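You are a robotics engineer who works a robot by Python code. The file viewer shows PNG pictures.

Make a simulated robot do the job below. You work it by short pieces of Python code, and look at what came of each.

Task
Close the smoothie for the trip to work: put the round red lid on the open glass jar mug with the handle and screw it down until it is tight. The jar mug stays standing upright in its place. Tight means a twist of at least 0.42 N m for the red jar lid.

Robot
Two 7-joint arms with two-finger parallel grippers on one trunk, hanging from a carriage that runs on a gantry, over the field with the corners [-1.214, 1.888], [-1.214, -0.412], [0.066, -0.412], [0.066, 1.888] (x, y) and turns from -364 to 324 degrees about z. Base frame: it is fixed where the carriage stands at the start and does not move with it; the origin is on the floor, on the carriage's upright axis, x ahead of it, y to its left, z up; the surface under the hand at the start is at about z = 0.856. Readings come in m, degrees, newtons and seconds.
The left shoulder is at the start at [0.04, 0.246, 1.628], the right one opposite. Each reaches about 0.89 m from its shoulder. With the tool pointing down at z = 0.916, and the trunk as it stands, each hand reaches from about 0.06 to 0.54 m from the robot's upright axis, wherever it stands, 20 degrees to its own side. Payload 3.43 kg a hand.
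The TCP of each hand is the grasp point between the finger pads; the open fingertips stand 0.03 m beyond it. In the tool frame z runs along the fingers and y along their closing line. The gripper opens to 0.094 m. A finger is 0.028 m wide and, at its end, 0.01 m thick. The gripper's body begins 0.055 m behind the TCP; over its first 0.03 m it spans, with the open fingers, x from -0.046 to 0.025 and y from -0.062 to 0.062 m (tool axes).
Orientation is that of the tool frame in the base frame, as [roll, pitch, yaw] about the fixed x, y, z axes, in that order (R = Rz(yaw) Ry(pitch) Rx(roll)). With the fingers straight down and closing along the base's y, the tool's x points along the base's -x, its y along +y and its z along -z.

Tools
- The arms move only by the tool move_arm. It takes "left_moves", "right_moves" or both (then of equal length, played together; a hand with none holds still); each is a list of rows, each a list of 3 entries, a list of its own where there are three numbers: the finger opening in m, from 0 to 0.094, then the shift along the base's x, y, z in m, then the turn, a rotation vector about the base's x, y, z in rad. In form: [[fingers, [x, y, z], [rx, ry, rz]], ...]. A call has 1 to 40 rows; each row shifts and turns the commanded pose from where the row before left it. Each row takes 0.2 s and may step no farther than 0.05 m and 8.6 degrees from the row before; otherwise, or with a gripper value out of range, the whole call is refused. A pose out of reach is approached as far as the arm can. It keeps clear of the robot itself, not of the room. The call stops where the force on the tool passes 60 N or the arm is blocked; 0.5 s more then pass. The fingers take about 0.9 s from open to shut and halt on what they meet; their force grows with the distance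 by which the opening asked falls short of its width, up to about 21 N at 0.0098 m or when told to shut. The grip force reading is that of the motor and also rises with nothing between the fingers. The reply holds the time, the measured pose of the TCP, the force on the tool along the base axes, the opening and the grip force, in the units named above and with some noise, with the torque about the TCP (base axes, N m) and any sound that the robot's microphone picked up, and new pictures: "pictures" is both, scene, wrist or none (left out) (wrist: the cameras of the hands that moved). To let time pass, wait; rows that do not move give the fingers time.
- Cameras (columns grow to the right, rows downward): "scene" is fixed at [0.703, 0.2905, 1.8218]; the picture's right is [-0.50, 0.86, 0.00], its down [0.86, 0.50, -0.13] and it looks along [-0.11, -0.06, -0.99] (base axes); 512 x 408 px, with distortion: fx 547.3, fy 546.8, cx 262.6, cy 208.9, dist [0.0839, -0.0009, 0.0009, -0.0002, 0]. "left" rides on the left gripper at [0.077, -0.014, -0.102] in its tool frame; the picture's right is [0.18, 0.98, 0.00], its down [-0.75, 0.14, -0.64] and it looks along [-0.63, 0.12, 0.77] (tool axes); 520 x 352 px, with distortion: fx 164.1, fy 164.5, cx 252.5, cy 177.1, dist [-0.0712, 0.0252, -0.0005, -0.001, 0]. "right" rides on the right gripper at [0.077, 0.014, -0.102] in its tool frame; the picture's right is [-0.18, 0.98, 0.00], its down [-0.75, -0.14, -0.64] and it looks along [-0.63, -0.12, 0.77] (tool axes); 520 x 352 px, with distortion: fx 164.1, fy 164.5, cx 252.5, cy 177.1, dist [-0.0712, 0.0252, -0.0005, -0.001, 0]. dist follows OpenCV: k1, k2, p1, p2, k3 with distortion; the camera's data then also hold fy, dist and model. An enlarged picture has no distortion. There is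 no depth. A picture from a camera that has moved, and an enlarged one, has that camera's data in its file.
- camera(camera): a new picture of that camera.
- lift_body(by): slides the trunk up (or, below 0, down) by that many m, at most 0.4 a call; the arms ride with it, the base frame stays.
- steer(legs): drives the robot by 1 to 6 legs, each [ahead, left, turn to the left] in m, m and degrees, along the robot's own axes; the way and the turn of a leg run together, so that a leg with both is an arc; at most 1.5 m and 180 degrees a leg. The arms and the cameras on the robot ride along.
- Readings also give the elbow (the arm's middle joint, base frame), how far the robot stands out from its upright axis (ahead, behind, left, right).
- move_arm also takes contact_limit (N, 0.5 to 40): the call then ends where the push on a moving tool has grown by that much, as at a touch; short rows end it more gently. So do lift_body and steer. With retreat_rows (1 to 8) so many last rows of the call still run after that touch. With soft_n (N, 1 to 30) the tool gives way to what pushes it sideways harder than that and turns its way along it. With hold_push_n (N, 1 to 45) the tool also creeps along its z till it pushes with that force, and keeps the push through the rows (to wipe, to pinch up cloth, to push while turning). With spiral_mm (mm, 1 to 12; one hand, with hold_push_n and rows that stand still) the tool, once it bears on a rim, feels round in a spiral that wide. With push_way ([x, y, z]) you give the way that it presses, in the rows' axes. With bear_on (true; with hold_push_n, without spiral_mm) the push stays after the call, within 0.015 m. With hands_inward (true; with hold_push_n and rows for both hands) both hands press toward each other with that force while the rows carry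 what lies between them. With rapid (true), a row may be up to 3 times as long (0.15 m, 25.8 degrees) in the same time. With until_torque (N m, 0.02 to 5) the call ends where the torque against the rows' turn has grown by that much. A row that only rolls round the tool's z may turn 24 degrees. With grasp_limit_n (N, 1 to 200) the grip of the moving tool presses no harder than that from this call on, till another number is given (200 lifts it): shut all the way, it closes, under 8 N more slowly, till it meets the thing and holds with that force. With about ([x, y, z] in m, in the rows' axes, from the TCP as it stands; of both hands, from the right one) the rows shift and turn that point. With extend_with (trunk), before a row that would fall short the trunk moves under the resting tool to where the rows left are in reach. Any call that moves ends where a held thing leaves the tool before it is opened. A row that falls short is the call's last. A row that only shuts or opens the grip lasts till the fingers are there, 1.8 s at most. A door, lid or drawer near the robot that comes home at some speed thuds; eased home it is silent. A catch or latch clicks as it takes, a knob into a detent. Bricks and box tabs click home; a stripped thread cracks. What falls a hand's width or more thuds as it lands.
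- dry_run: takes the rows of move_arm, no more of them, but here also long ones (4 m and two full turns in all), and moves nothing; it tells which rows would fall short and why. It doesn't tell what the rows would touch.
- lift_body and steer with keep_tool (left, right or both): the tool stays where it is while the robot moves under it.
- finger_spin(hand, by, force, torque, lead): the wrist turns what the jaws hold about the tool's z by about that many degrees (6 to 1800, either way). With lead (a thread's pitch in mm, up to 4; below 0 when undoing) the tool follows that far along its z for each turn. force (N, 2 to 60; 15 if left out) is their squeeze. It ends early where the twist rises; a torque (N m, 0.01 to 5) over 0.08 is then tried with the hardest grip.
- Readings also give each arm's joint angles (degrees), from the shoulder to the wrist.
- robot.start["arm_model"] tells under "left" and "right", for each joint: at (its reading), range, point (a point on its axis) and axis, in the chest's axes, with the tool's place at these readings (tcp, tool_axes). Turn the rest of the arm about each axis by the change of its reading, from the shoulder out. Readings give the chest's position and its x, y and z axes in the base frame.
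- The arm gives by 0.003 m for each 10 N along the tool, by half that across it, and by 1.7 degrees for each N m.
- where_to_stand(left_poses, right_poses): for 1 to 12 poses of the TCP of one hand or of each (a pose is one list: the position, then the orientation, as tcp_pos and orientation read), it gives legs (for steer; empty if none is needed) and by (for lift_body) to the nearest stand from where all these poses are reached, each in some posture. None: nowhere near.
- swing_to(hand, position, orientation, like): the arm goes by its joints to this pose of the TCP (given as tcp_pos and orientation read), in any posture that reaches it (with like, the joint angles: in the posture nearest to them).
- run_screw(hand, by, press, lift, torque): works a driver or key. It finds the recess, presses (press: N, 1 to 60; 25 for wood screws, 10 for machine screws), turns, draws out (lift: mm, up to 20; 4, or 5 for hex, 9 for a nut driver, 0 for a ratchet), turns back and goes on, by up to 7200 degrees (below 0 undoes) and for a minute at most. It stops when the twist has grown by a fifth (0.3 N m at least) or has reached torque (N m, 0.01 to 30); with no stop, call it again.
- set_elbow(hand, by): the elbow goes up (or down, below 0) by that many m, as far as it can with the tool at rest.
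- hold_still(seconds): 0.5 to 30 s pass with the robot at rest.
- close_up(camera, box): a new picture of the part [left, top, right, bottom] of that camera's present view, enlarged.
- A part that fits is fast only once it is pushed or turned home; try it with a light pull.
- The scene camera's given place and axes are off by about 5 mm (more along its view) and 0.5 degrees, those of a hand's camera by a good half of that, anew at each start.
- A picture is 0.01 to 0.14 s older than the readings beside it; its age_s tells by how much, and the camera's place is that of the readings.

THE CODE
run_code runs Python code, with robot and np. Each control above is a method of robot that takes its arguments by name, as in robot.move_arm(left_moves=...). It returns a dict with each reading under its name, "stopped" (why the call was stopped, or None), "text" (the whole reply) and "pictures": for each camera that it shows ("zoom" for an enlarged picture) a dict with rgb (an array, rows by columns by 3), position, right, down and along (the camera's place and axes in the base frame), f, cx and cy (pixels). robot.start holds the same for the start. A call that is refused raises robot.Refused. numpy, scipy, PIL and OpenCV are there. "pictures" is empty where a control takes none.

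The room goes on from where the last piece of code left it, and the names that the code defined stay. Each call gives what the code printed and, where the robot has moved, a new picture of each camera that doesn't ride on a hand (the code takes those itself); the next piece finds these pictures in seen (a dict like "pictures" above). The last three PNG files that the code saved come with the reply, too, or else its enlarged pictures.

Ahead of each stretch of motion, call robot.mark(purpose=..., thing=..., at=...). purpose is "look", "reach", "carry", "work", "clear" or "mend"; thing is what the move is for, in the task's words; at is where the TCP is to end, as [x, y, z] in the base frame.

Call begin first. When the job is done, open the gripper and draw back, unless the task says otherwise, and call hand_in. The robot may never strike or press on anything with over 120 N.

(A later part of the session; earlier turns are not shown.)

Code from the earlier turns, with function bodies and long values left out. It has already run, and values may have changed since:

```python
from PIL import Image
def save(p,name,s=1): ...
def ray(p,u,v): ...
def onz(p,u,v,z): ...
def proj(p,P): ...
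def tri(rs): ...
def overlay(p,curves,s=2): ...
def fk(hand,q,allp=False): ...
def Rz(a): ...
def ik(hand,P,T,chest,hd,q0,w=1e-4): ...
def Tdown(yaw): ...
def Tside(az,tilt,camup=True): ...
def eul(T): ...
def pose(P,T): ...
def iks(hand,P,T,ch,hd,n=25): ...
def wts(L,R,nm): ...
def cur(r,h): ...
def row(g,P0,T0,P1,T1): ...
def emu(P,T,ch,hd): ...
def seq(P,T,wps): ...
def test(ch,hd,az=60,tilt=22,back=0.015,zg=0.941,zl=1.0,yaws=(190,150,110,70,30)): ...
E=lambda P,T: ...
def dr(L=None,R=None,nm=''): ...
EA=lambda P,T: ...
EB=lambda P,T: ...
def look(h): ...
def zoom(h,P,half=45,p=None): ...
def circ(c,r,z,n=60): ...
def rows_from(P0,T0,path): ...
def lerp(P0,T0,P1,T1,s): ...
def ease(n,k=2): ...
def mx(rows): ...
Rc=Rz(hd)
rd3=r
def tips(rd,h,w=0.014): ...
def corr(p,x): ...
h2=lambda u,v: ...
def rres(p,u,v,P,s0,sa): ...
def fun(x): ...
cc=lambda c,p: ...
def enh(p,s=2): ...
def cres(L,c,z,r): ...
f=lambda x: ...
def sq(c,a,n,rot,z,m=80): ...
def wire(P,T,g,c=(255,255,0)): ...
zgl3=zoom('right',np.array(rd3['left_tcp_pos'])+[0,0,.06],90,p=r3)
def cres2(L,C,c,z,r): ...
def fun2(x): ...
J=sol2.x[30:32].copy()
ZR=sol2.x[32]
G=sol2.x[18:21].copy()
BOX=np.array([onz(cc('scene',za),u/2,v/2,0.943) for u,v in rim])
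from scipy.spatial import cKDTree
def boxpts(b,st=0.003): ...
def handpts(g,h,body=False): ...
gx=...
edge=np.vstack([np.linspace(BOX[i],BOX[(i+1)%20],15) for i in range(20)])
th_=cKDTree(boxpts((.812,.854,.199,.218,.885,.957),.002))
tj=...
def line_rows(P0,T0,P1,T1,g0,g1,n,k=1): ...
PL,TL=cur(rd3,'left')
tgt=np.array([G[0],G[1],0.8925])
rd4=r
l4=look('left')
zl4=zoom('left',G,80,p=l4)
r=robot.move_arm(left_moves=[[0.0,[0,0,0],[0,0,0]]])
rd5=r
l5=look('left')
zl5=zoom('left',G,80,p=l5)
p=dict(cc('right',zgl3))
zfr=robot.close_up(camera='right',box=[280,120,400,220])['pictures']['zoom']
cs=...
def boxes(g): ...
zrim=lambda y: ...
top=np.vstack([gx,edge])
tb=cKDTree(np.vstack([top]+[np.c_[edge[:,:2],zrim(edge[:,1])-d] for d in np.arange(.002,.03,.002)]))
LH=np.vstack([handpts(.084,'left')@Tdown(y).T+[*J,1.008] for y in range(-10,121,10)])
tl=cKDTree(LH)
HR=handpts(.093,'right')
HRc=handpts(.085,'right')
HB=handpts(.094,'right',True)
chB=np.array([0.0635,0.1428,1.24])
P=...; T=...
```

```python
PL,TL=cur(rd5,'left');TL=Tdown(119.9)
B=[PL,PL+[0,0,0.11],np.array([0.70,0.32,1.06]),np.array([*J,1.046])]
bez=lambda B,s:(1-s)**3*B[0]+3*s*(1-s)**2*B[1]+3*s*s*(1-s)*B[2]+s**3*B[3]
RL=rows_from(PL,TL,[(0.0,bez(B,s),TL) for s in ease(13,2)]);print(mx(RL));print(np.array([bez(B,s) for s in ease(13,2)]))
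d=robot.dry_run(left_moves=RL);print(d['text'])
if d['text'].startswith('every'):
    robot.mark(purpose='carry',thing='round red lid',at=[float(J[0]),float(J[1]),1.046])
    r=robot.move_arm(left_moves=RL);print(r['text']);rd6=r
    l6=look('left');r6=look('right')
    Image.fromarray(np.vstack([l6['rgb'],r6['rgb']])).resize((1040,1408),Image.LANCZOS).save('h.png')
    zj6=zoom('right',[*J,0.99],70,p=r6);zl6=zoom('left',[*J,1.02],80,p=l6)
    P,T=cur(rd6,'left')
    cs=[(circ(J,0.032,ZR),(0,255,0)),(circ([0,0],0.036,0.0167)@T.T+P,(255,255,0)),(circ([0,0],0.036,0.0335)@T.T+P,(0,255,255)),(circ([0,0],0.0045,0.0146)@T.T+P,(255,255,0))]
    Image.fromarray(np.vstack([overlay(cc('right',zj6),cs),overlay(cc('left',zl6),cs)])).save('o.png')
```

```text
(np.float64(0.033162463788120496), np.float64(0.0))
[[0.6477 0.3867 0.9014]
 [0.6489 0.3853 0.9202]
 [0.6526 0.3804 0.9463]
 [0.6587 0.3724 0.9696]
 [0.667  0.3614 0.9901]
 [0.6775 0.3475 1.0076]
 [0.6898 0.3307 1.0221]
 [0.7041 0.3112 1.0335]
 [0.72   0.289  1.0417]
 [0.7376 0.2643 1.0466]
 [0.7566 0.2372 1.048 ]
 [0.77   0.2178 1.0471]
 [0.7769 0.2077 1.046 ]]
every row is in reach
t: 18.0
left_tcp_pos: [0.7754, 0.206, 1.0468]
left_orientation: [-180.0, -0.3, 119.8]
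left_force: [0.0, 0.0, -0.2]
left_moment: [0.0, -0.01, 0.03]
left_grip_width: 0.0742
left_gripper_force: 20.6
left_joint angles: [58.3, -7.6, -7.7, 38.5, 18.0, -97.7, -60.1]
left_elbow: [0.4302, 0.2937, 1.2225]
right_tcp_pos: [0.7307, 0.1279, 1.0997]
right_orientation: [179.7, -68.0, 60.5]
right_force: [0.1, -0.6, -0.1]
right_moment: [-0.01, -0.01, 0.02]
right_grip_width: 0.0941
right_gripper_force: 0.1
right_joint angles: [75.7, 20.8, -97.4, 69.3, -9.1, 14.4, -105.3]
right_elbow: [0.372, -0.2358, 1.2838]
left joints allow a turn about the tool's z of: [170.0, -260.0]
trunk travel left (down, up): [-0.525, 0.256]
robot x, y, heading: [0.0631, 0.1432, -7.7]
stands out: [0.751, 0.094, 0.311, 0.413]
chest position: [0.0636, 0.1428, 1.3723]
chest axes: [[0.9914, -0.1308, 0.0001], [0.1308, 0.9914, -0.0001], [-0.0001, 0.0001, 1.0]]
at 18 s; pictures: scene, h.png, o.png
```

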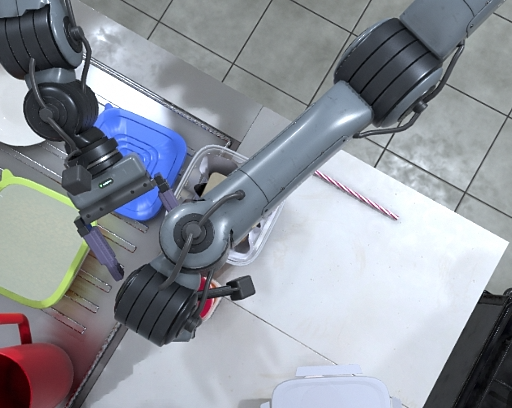

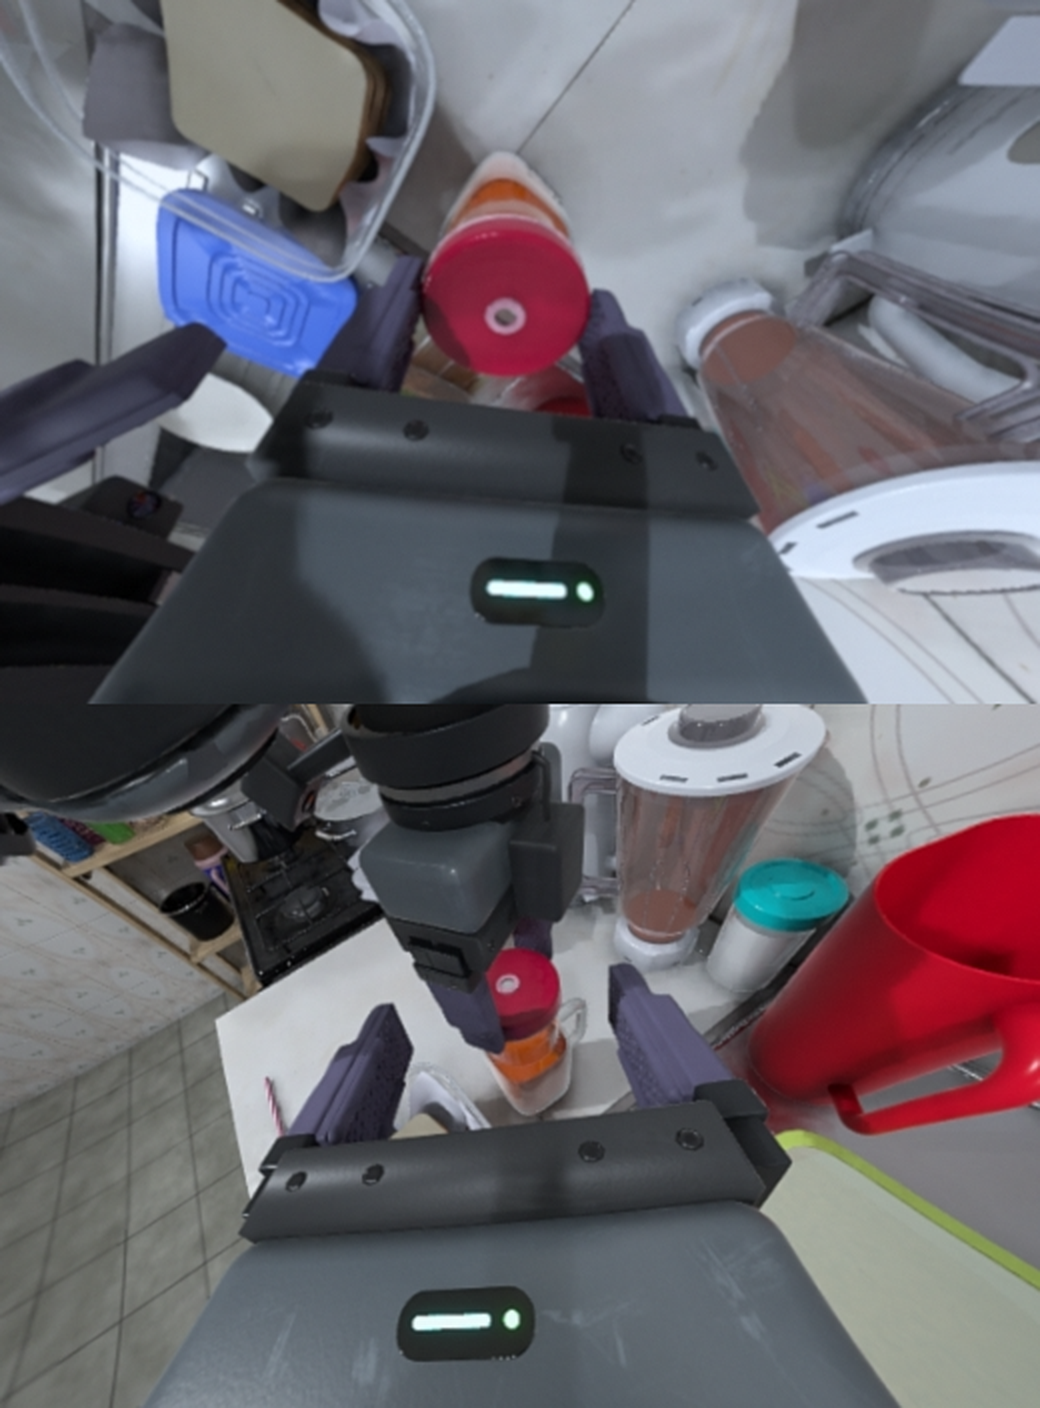

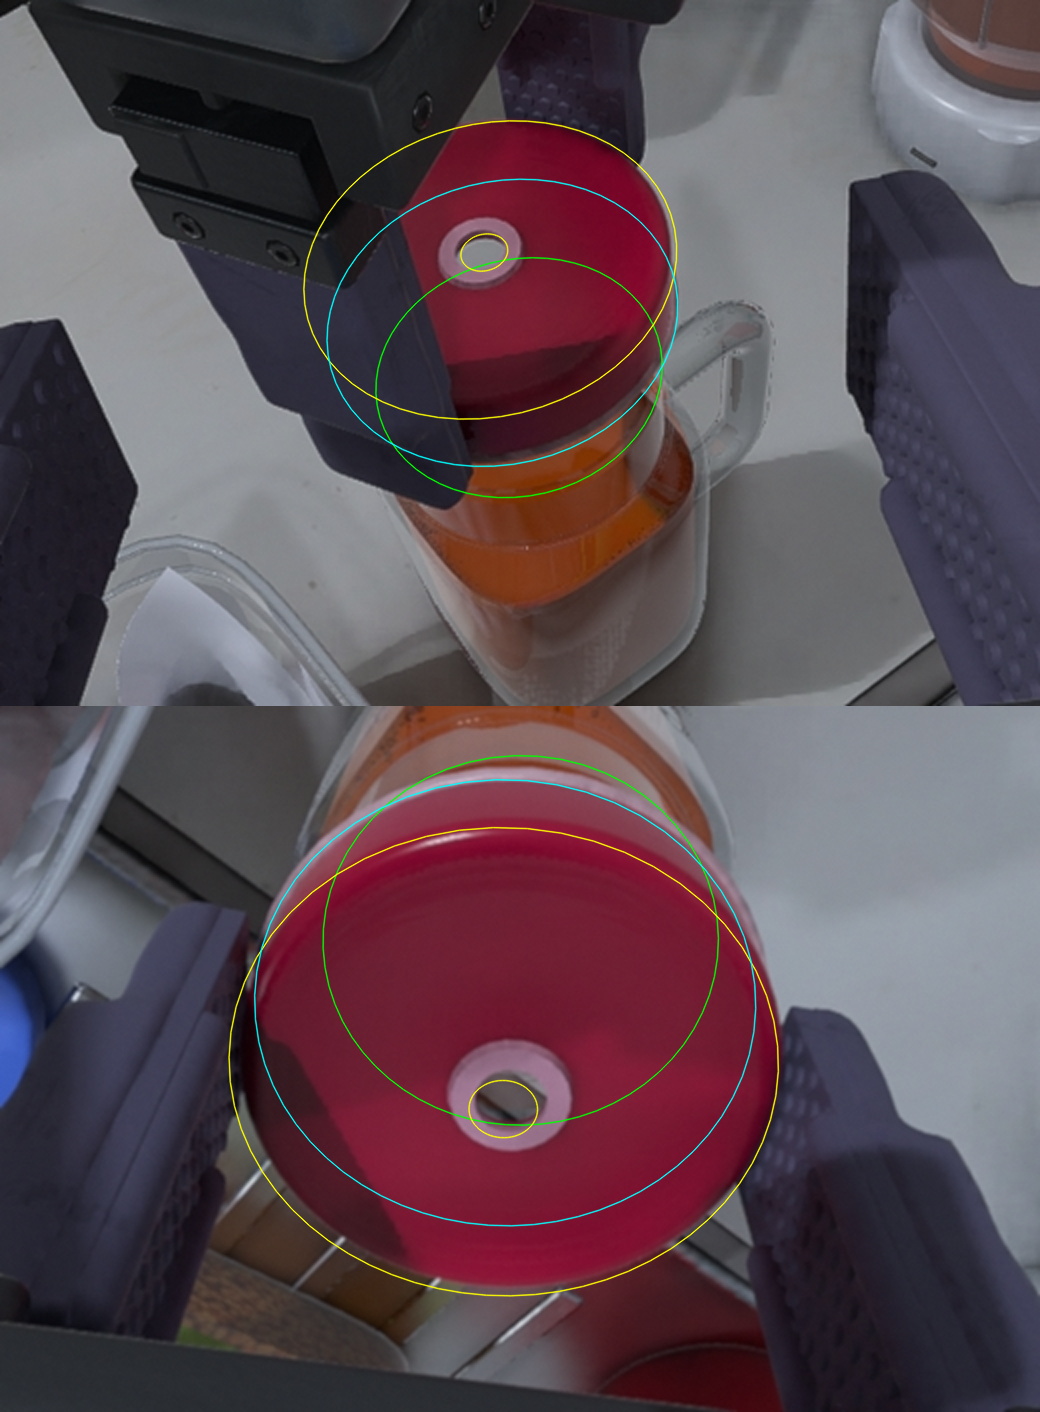

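```python
zb6=robot.close_up(camera='left',box=[60,0,310,170])['pictures']['zoom']
robot.mark(purpose='reach',thing='glass jar mug',at=[0.7307,0.1277,0.988])
r=robot.lift_body(by=-0.112,keep_tool='left');print(r['text']);rd7=r
l7=look('left');r7=look('right')
Image.fromarray(np.vstack([l7['rgb'],r7['rgb']])).resize((1040,1408),Image.LANCZOS).save('h.png')
rr=robot.camera(camera='right');print(rr.keys())
def avgpose(h,n=8):
    ps=[look(h) for i in range(n)]
    print(h,'sd',np.std([p['position'] for p in ps],0),np.std([p['along'] for p in ps],0))
    return {k:np.mean([p[k] for p in ps],0) for k in('position','right','down','along')}
aR=avgpose('right');aL=avgpose('left')
zj7=zoom('right',[*J,0.97],80,p=r7);zj7.update(aR)
zl7=robot.close_up(camera='left',box=[130,50,350,200])['pictures']['zoom'];zl7.update(aL)
P,T=cur(rd7,'left')
BOX2=np.c_[BOX[:,:2],zrim(BOX[:,1])]
cs=[(circ(J,0.032,ZR),(0,255,0)),(circ([0,0],0.036,0.0335)@T.T+P,(255,0,255)),(sq(J,0.037,3.5,2,0.95),(0,255,255)),(BOX2,(255,0,0))]
Image.fromarray(np.vstack([overlay(cc('right',zj7),cs[:3]),overlay(cc('left',zl7),cs)])).save('o.png')
Image.fromarray(np.vstack([enh(zj7),overlay(cc('left',zb6),cs)])).save('e.png')
```

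```text
t: 20.3
left_tcp_pos: [0.776, 0.2066, 1.0473]
left_orientation: [-180.0, -0.3, 119.8]
left_force: [0.2, 0.7, 0.4]
left_moment: [-0.03, 0.02, -0.03]
left_grip_width: 0.0742
left_gripper_force: 20.4
left_joint angles: [64.2, -6.2, -11.6, 45.8, 21.1, -111.5, -61.8]
left_elbow: [0.4403, 0.299, 1.1398]
right_tcp_pos: [0.7308, 0.1278, 0.9874]
right_orientation: [179.6, -67.8, 60.2]
right_force: [-0.7, 1.1, 0.1]
right_moment: [0.01, 0.03, 0.01]
right_grip_width: 0.0941
right_gripper_force: 0.1
right_joint angles: [75.7, 20.7, -97.4, 69.2, -9.0, 14.4, -105.4]
right_elbow: [0.3726, -0.2368, 1.1766]
trunk travel left (down, up): [-0.413, 0.368]
robot x, y, heading: [0.0631, 0.1432, -7.7]
stands out: [0.751, 0.094, 0.309, 0.413]
chest position: [0.0631, 0.1439, 1.259]
chest axes: [[0.9914, -0.1309, 0.0001], [0.1309, 0.9914, 0.0], [-0.0001, 0.0, 1.0]]
dict_keys(['stopped', 'text', 'taken', 'pictures'])
right sd [0. 0. 0.] [0. 0. 0.]
left sd [0. 0. 0.] [0. 0. 0.]
at 20 s; pictures: scene, h.png, o.png, e.png
```

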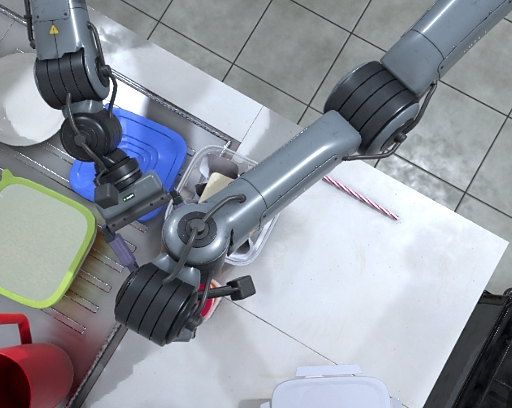

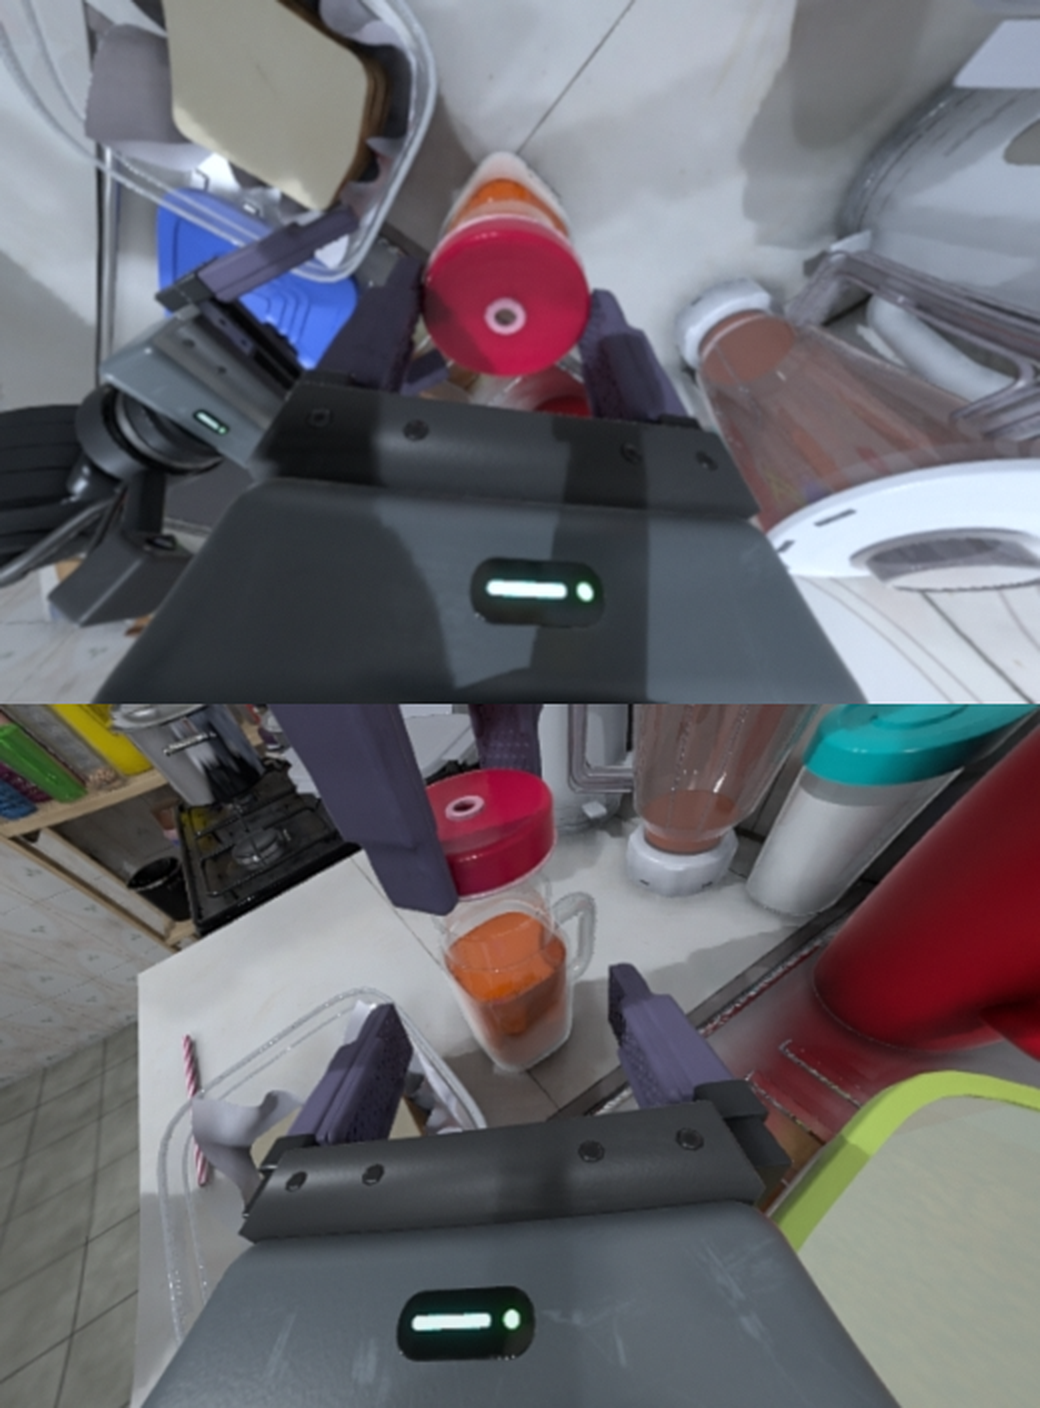

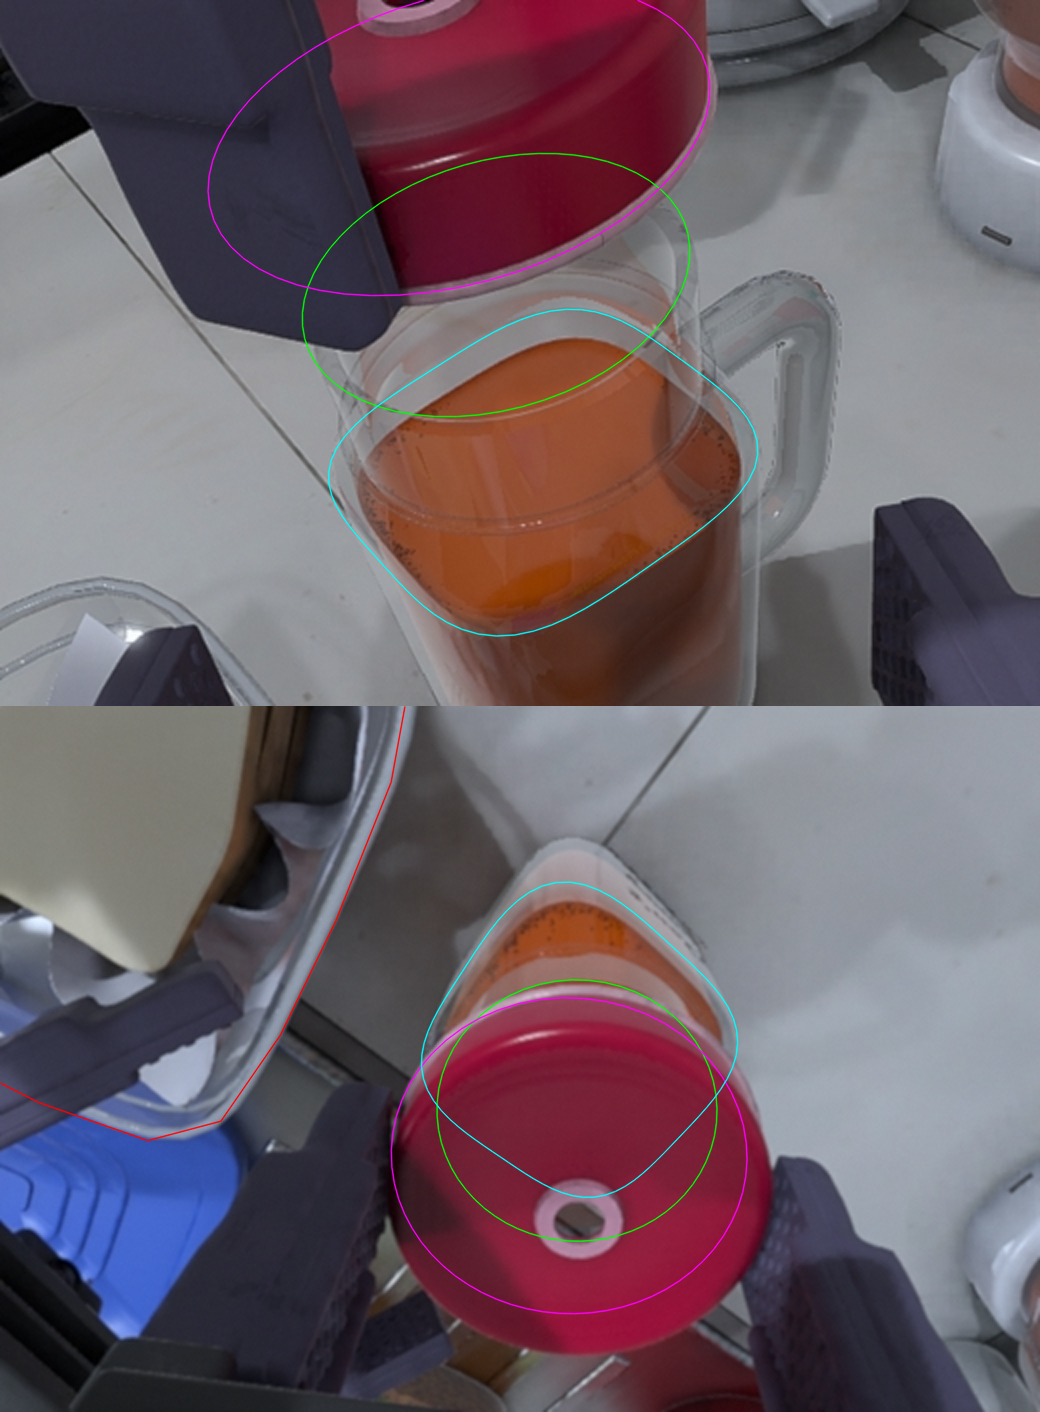

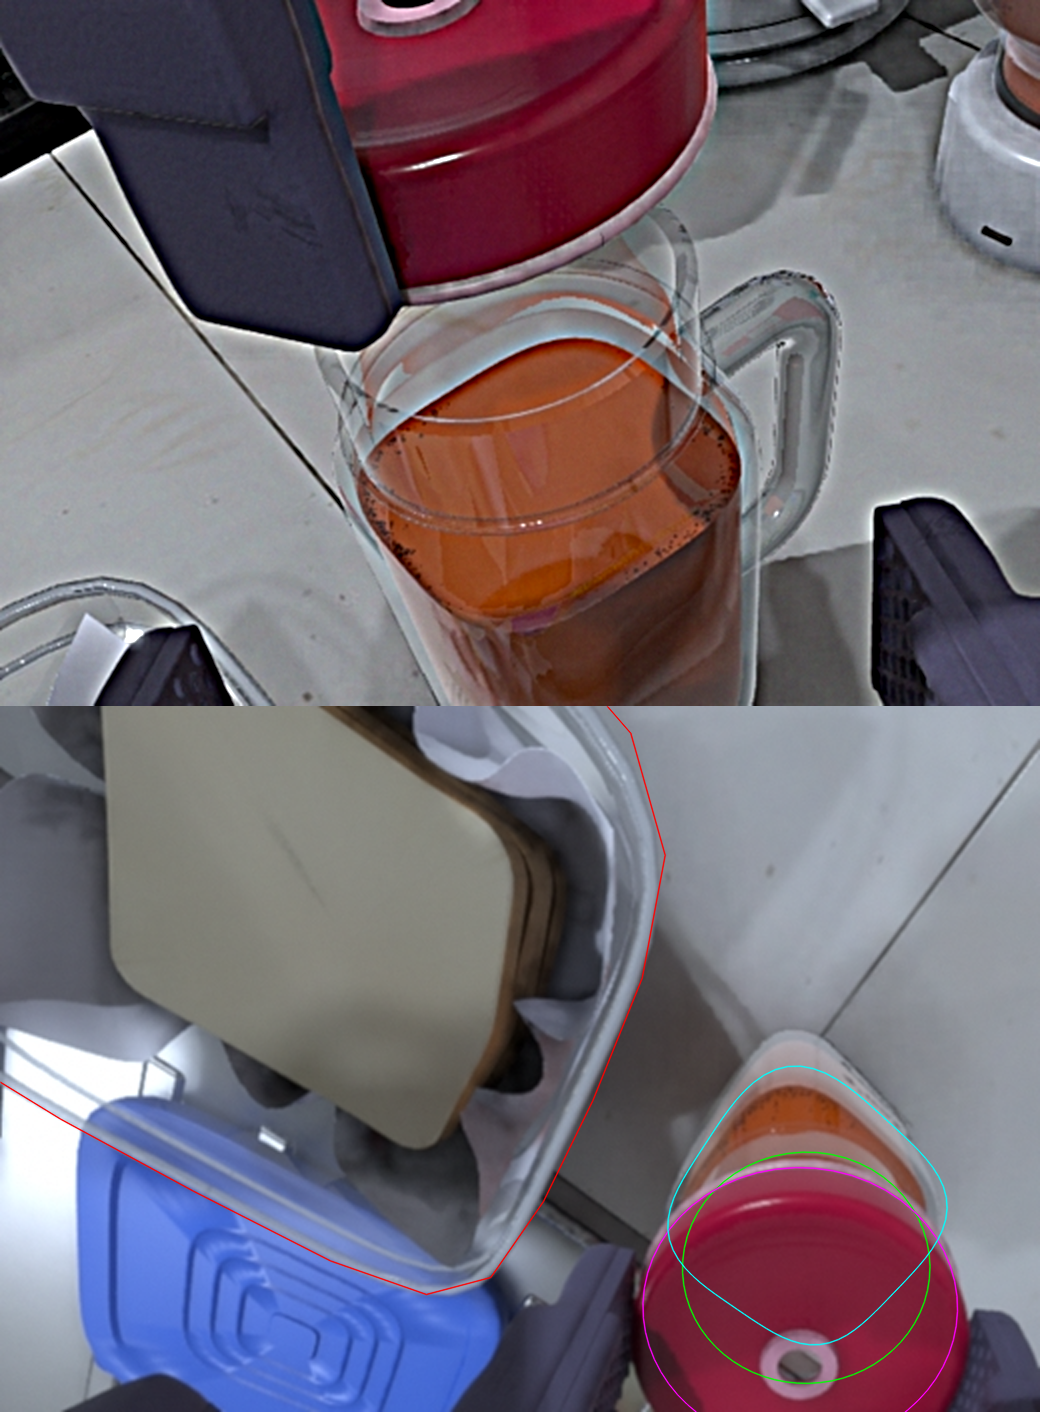

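```python
J=np.array([0.7773,0.2075])
Tg=Tside(62,23.5);Pg=np.array([*J,0.9453])-0.024*Tg[:,2]
PR,TR=cur(rd7,'right');PL,TL=cur(rd7,'left')
B=[PR,PR+(Pg-PR)*[.4,.4,.27],PR+(Pg-PR)*[.75,.75,.65],Pg]
path=[(0.094,bez(B,s),lerp(PR,TR,Pg,Tg,min(1,1.6*s))[1]) for s in np.linspace(0,1,13)[1:]]
tl0=cKDTree(handpts(.074,'left')@TL.T+PL);tj0=cKDTree(np.vstack([sq(J,.037,3.5,2,z,200) for z in np.arange(.86,.958,.002)]))
HR=handpts(.094,'right')
cl=np.array([[t.query(HR@T.T+P)[0].min()*1e3 for t in(tb,tl0,th_,tj0)] for g,P,T in path]);print(np.round(cl,1))
print('blender base',onz(cc('right',r7),682/2,(865-704)/2,0.87))
RR=rows_from(PR,TR,path);d=robot.dry_run(right_moves=RR);print(d['text'],Pg)
if d['text'].startswith('every') and cl.min()>2:
    robot.mark(purpose='reach',thing='glass jar mug',at=[float(v) for v in Pg])
    r=robot.move_arm(right_moves=RR,contact_limit=3);print(r['text']);rd8=r
    l8=look('left');r8=look('right')
    zj8=robot.close_up(camera='right',box=[140,65,370,225])['pictures']['zoom']
    zl8=robot.close_up(camera='left',box=[110,60,310,196])['pictures']['zoom']
    Image.fromarray(np.vstack([l8['rgb'],r8['rgb']])).resize((1040,1408),Image.LANCZOS).save('h.png')
    cs=[(circ(J,0.032,ZR),(0,255,0)),(sq(J,0.037,3.5,2,0.95),(0,255,255)),(BOX2,(255,0,0))]
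    Image.fromarray(np.vstack([overlay(cc('right',zj8),cs[:2]),overlay(cc('left',zl8),cs)])).save('o.png')
```

```text
[[18.3 37.9 70.2 38.7]
 [16.1 37.3 62.9 33.9]
 [13.8 37.2 55.7 28.2]
 [11.4 37.3 48.7 22.4]
 [ 9.  37.4 41.8 16.9]
 [ 7.9 37.6 35.3 12. ]
 [ 7.5 37.8 29.   7.8]
 [ 5.8 35.1 23.3  5.1]
 [ 4.4 30.6 18.   4.3]
 [ 4.1 27.  12.9  4.5]
 [ 4.1 24.4  8.1  4.7]
 [ 3.4 23.1  4.1  5. ]]
blender base [1.0199 0.2545 0.87  ]
every row is in reach [0.767  0.1881 0.9549]
t: 23.9
left_tcp_pos: [0.775, 0.2082, 1.0468]
left_orientation: [-180.0, -0.3, 119.8]
left_force: [0.8, -0.9, 0.0]
left_moment: [0.0, 0.01, 0.0]
left_grip_width: 0.0742
left_gripper_force: 20.7
left_joint angles: [64.1, -6.2, -11.6, 45.8, 21.1, -111.4, -61.8]
left_elbow: [0.4403, 0.299, 1.1398]
right_tcp_pos: [0.7652, 0.1881, 0.954]
right_orientation: [-179.5, -67.0, 61.8]
right_force: [0.1, 0.2, -0.4]
right_moment: [0.01, -0.01, 0.04]
right_grip_width: 0.0941
right_gripper_force: 0.0
right_joint angles: [73.2, 3.7, -98.9, 44.7, -8.9, 23.7, -106.4]
right_elbow: [0.3948, -0.1387, 1.159]
right joints allow a turn about the tool's z of: [360.0, -110.0]
trunk travel left (down, up): [-0.413, 0.368]
robot x, y, heading: [0.0631, 0.1432, -7.7]
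stands out: [0.756, 0.094, 0.309, 0.314]
chest position: [0.063, 0.1439, 1.259]
chest axes: [[0.9914, -0.1309, 0.0], [0.1309, 0.9914, -0.0001], [0.0, 0.0001, 1.0]]
at 24 s; pictures: scene, h.png, o.png
```

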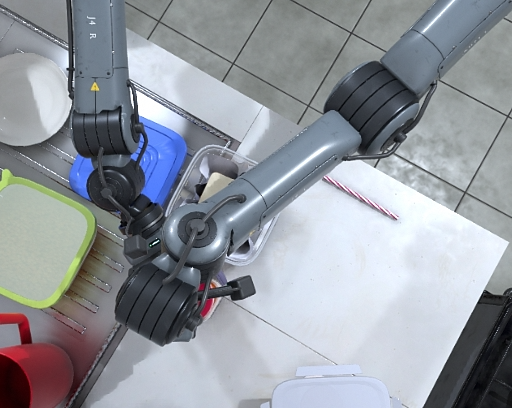

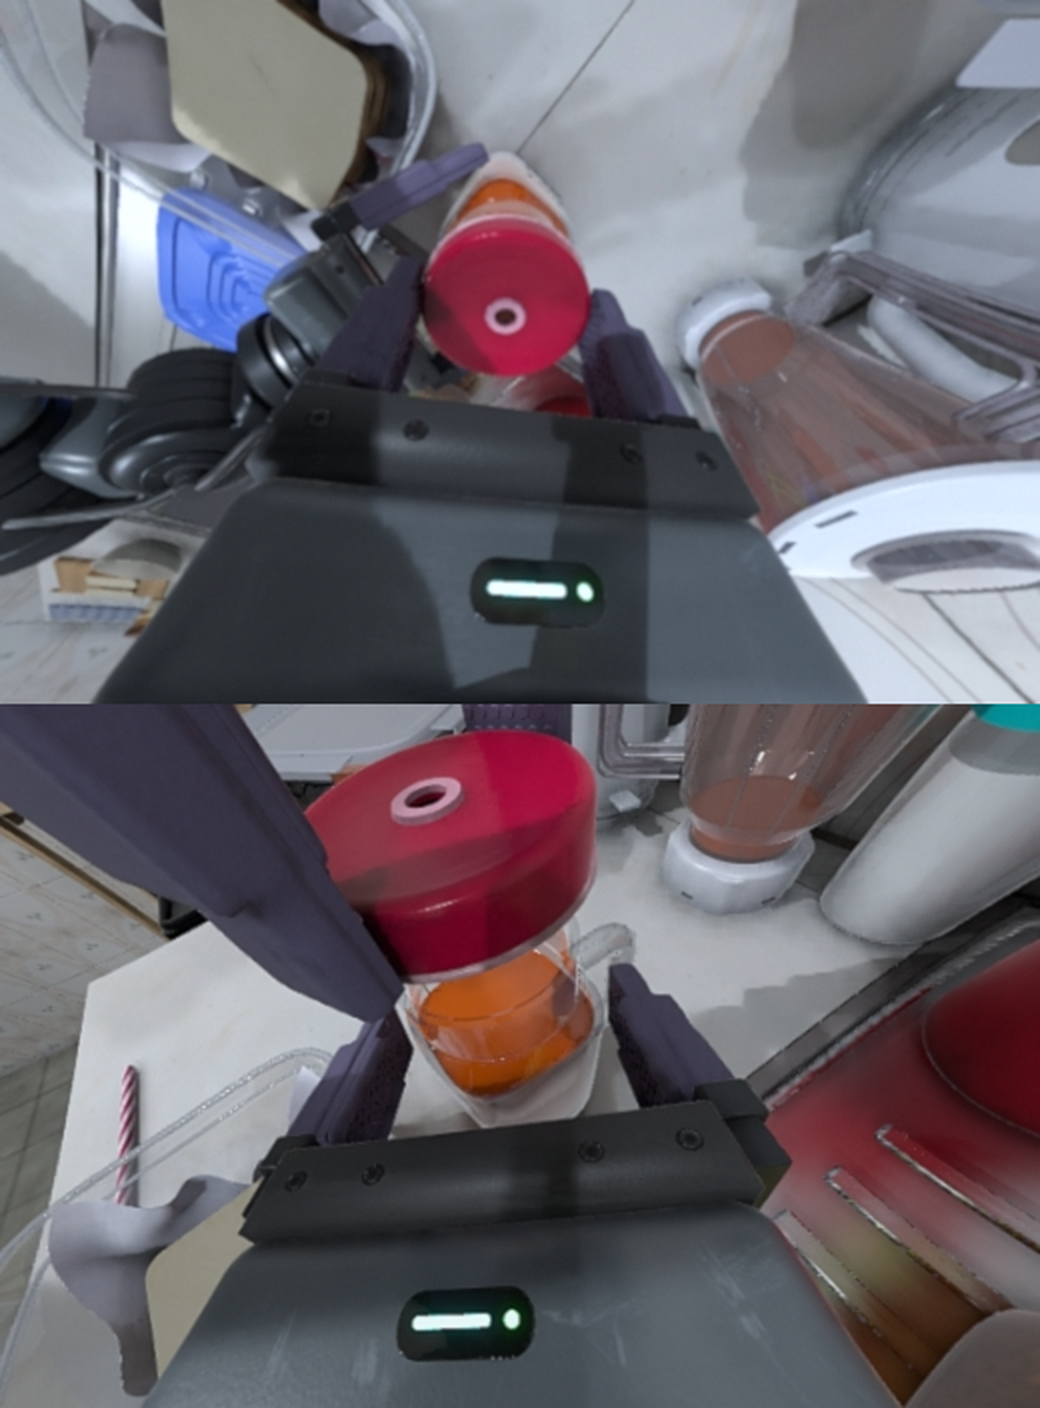

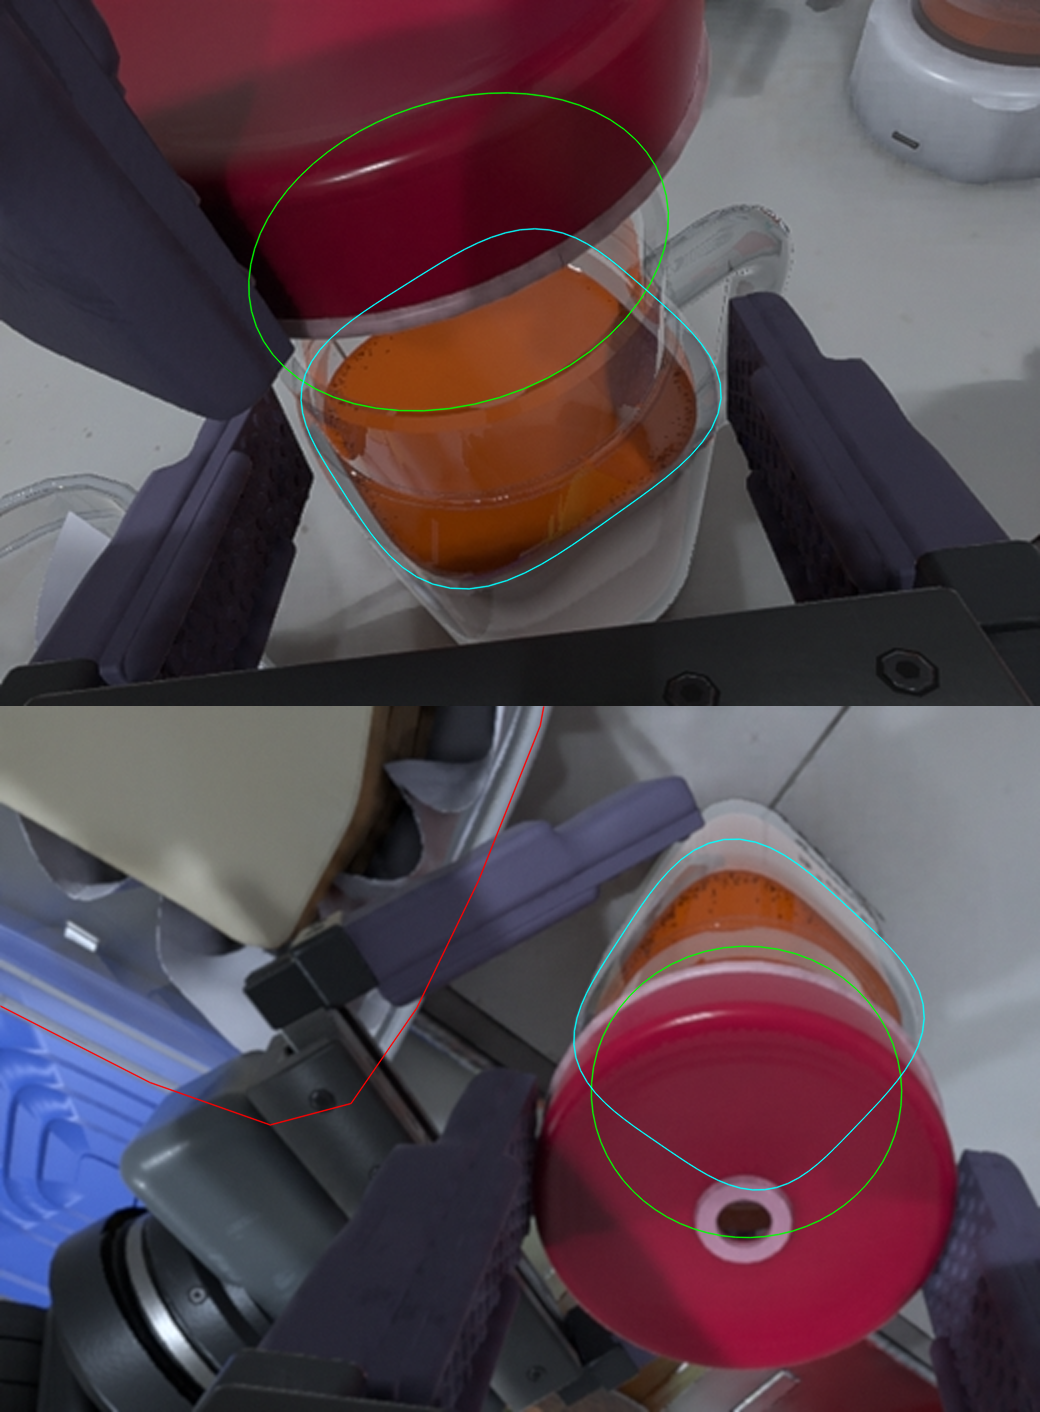

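```python
r=robot.move_arm(right_moves=[[0.0,[0,0,0],[0,0,0]]]);print(r['text']);rd9=r
zj9=robot.close_up(camera='right',box=[140,65,370,225])['pictures']['zoom']
zl9=robot.close_up(camera='left',box=[110,60,310,196])['pictures']['zoom']
zt9=robot.close_up(camera='right',box=[120,0,350,160])['pictures']['zoom']
Image.fromarray(np.vstack([overlay(cc('right',zj9),cs[:2]),overlay(cc('left',zl9),cs)])).save('o.png')
Image.fromarray(np.vstack([enh(zj9),enh(zl9)])).save('e.png')
PLm=np.mean([x['left_tcp_pos'] for x in(rd7,rd8,rd9)],0);print(PLm)
c2=[(circ([0,0],rr_,z)@TL.T+PLm,(255,255,0)) for rr_,z in((0.036,0.0167),(0.0373,0.0345),(0.0045,0.0146))]
Image.fromarray(overlay(cc('right',zt9),c2+cs[:1])).save('o2.png')
```

```text
t: 25.0
left_tcp_pos: [0.775, 0.2083, 1.0467]
left_orientation: [-180.0, -0.3, 119.8]
left_force: [-0.1, 0.5, -0.3]
left_mean force: [-0.19, -0.37, -0.26]
left_moment: [0.02, 0.01, -0.03]
left_grip_width: 0.0742
left_gripper_force: 21.0
left_joint angles: [64.1, -6.2, -11.6, 45.8, 21.1, -111.4, -61.8]
left_elbow: [0.4403, 0.299, 1.1398]
right_tcp_pos: [0.7652, 0.1881, 0.9541]
right_orientation: [-179.5, -67.0, 61.8]
right_force: [0.2, -0.8, -0.3]
right_mean force: [0.22, 0.09, 0.15]
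right_moment: [0.0, -0.01, -0.02]
right_grip_width: 0.0784
right_gripper_force: 20.9
right_joint angles: [73.3, 3.7, -98.9, 44.7, -8.9, 23.7, -106.4]
right_elbow: [0.3948, -0.1387, 1.159]
right joints allow a turn about the tool's z of: [360.0, -110.0]
trunk travel left (down, up): [-0.413, 0.368]
robot x, y, heading: [0.0631, 0.1432, -7.7]
stands out: [0.751, 0.094, 0.309, 0.314]
chest position: [0.063, 0.144, 1.259]
chest axes: [[0.9914, -0.1309, 0.0], [0.1309, 0.9914, 0.0], [0.0, 0.0, 1.0]]
[0.7753 0.2077 1.0469]
at 25 s; pictures: scene, o.png, e.png, o2.png
```

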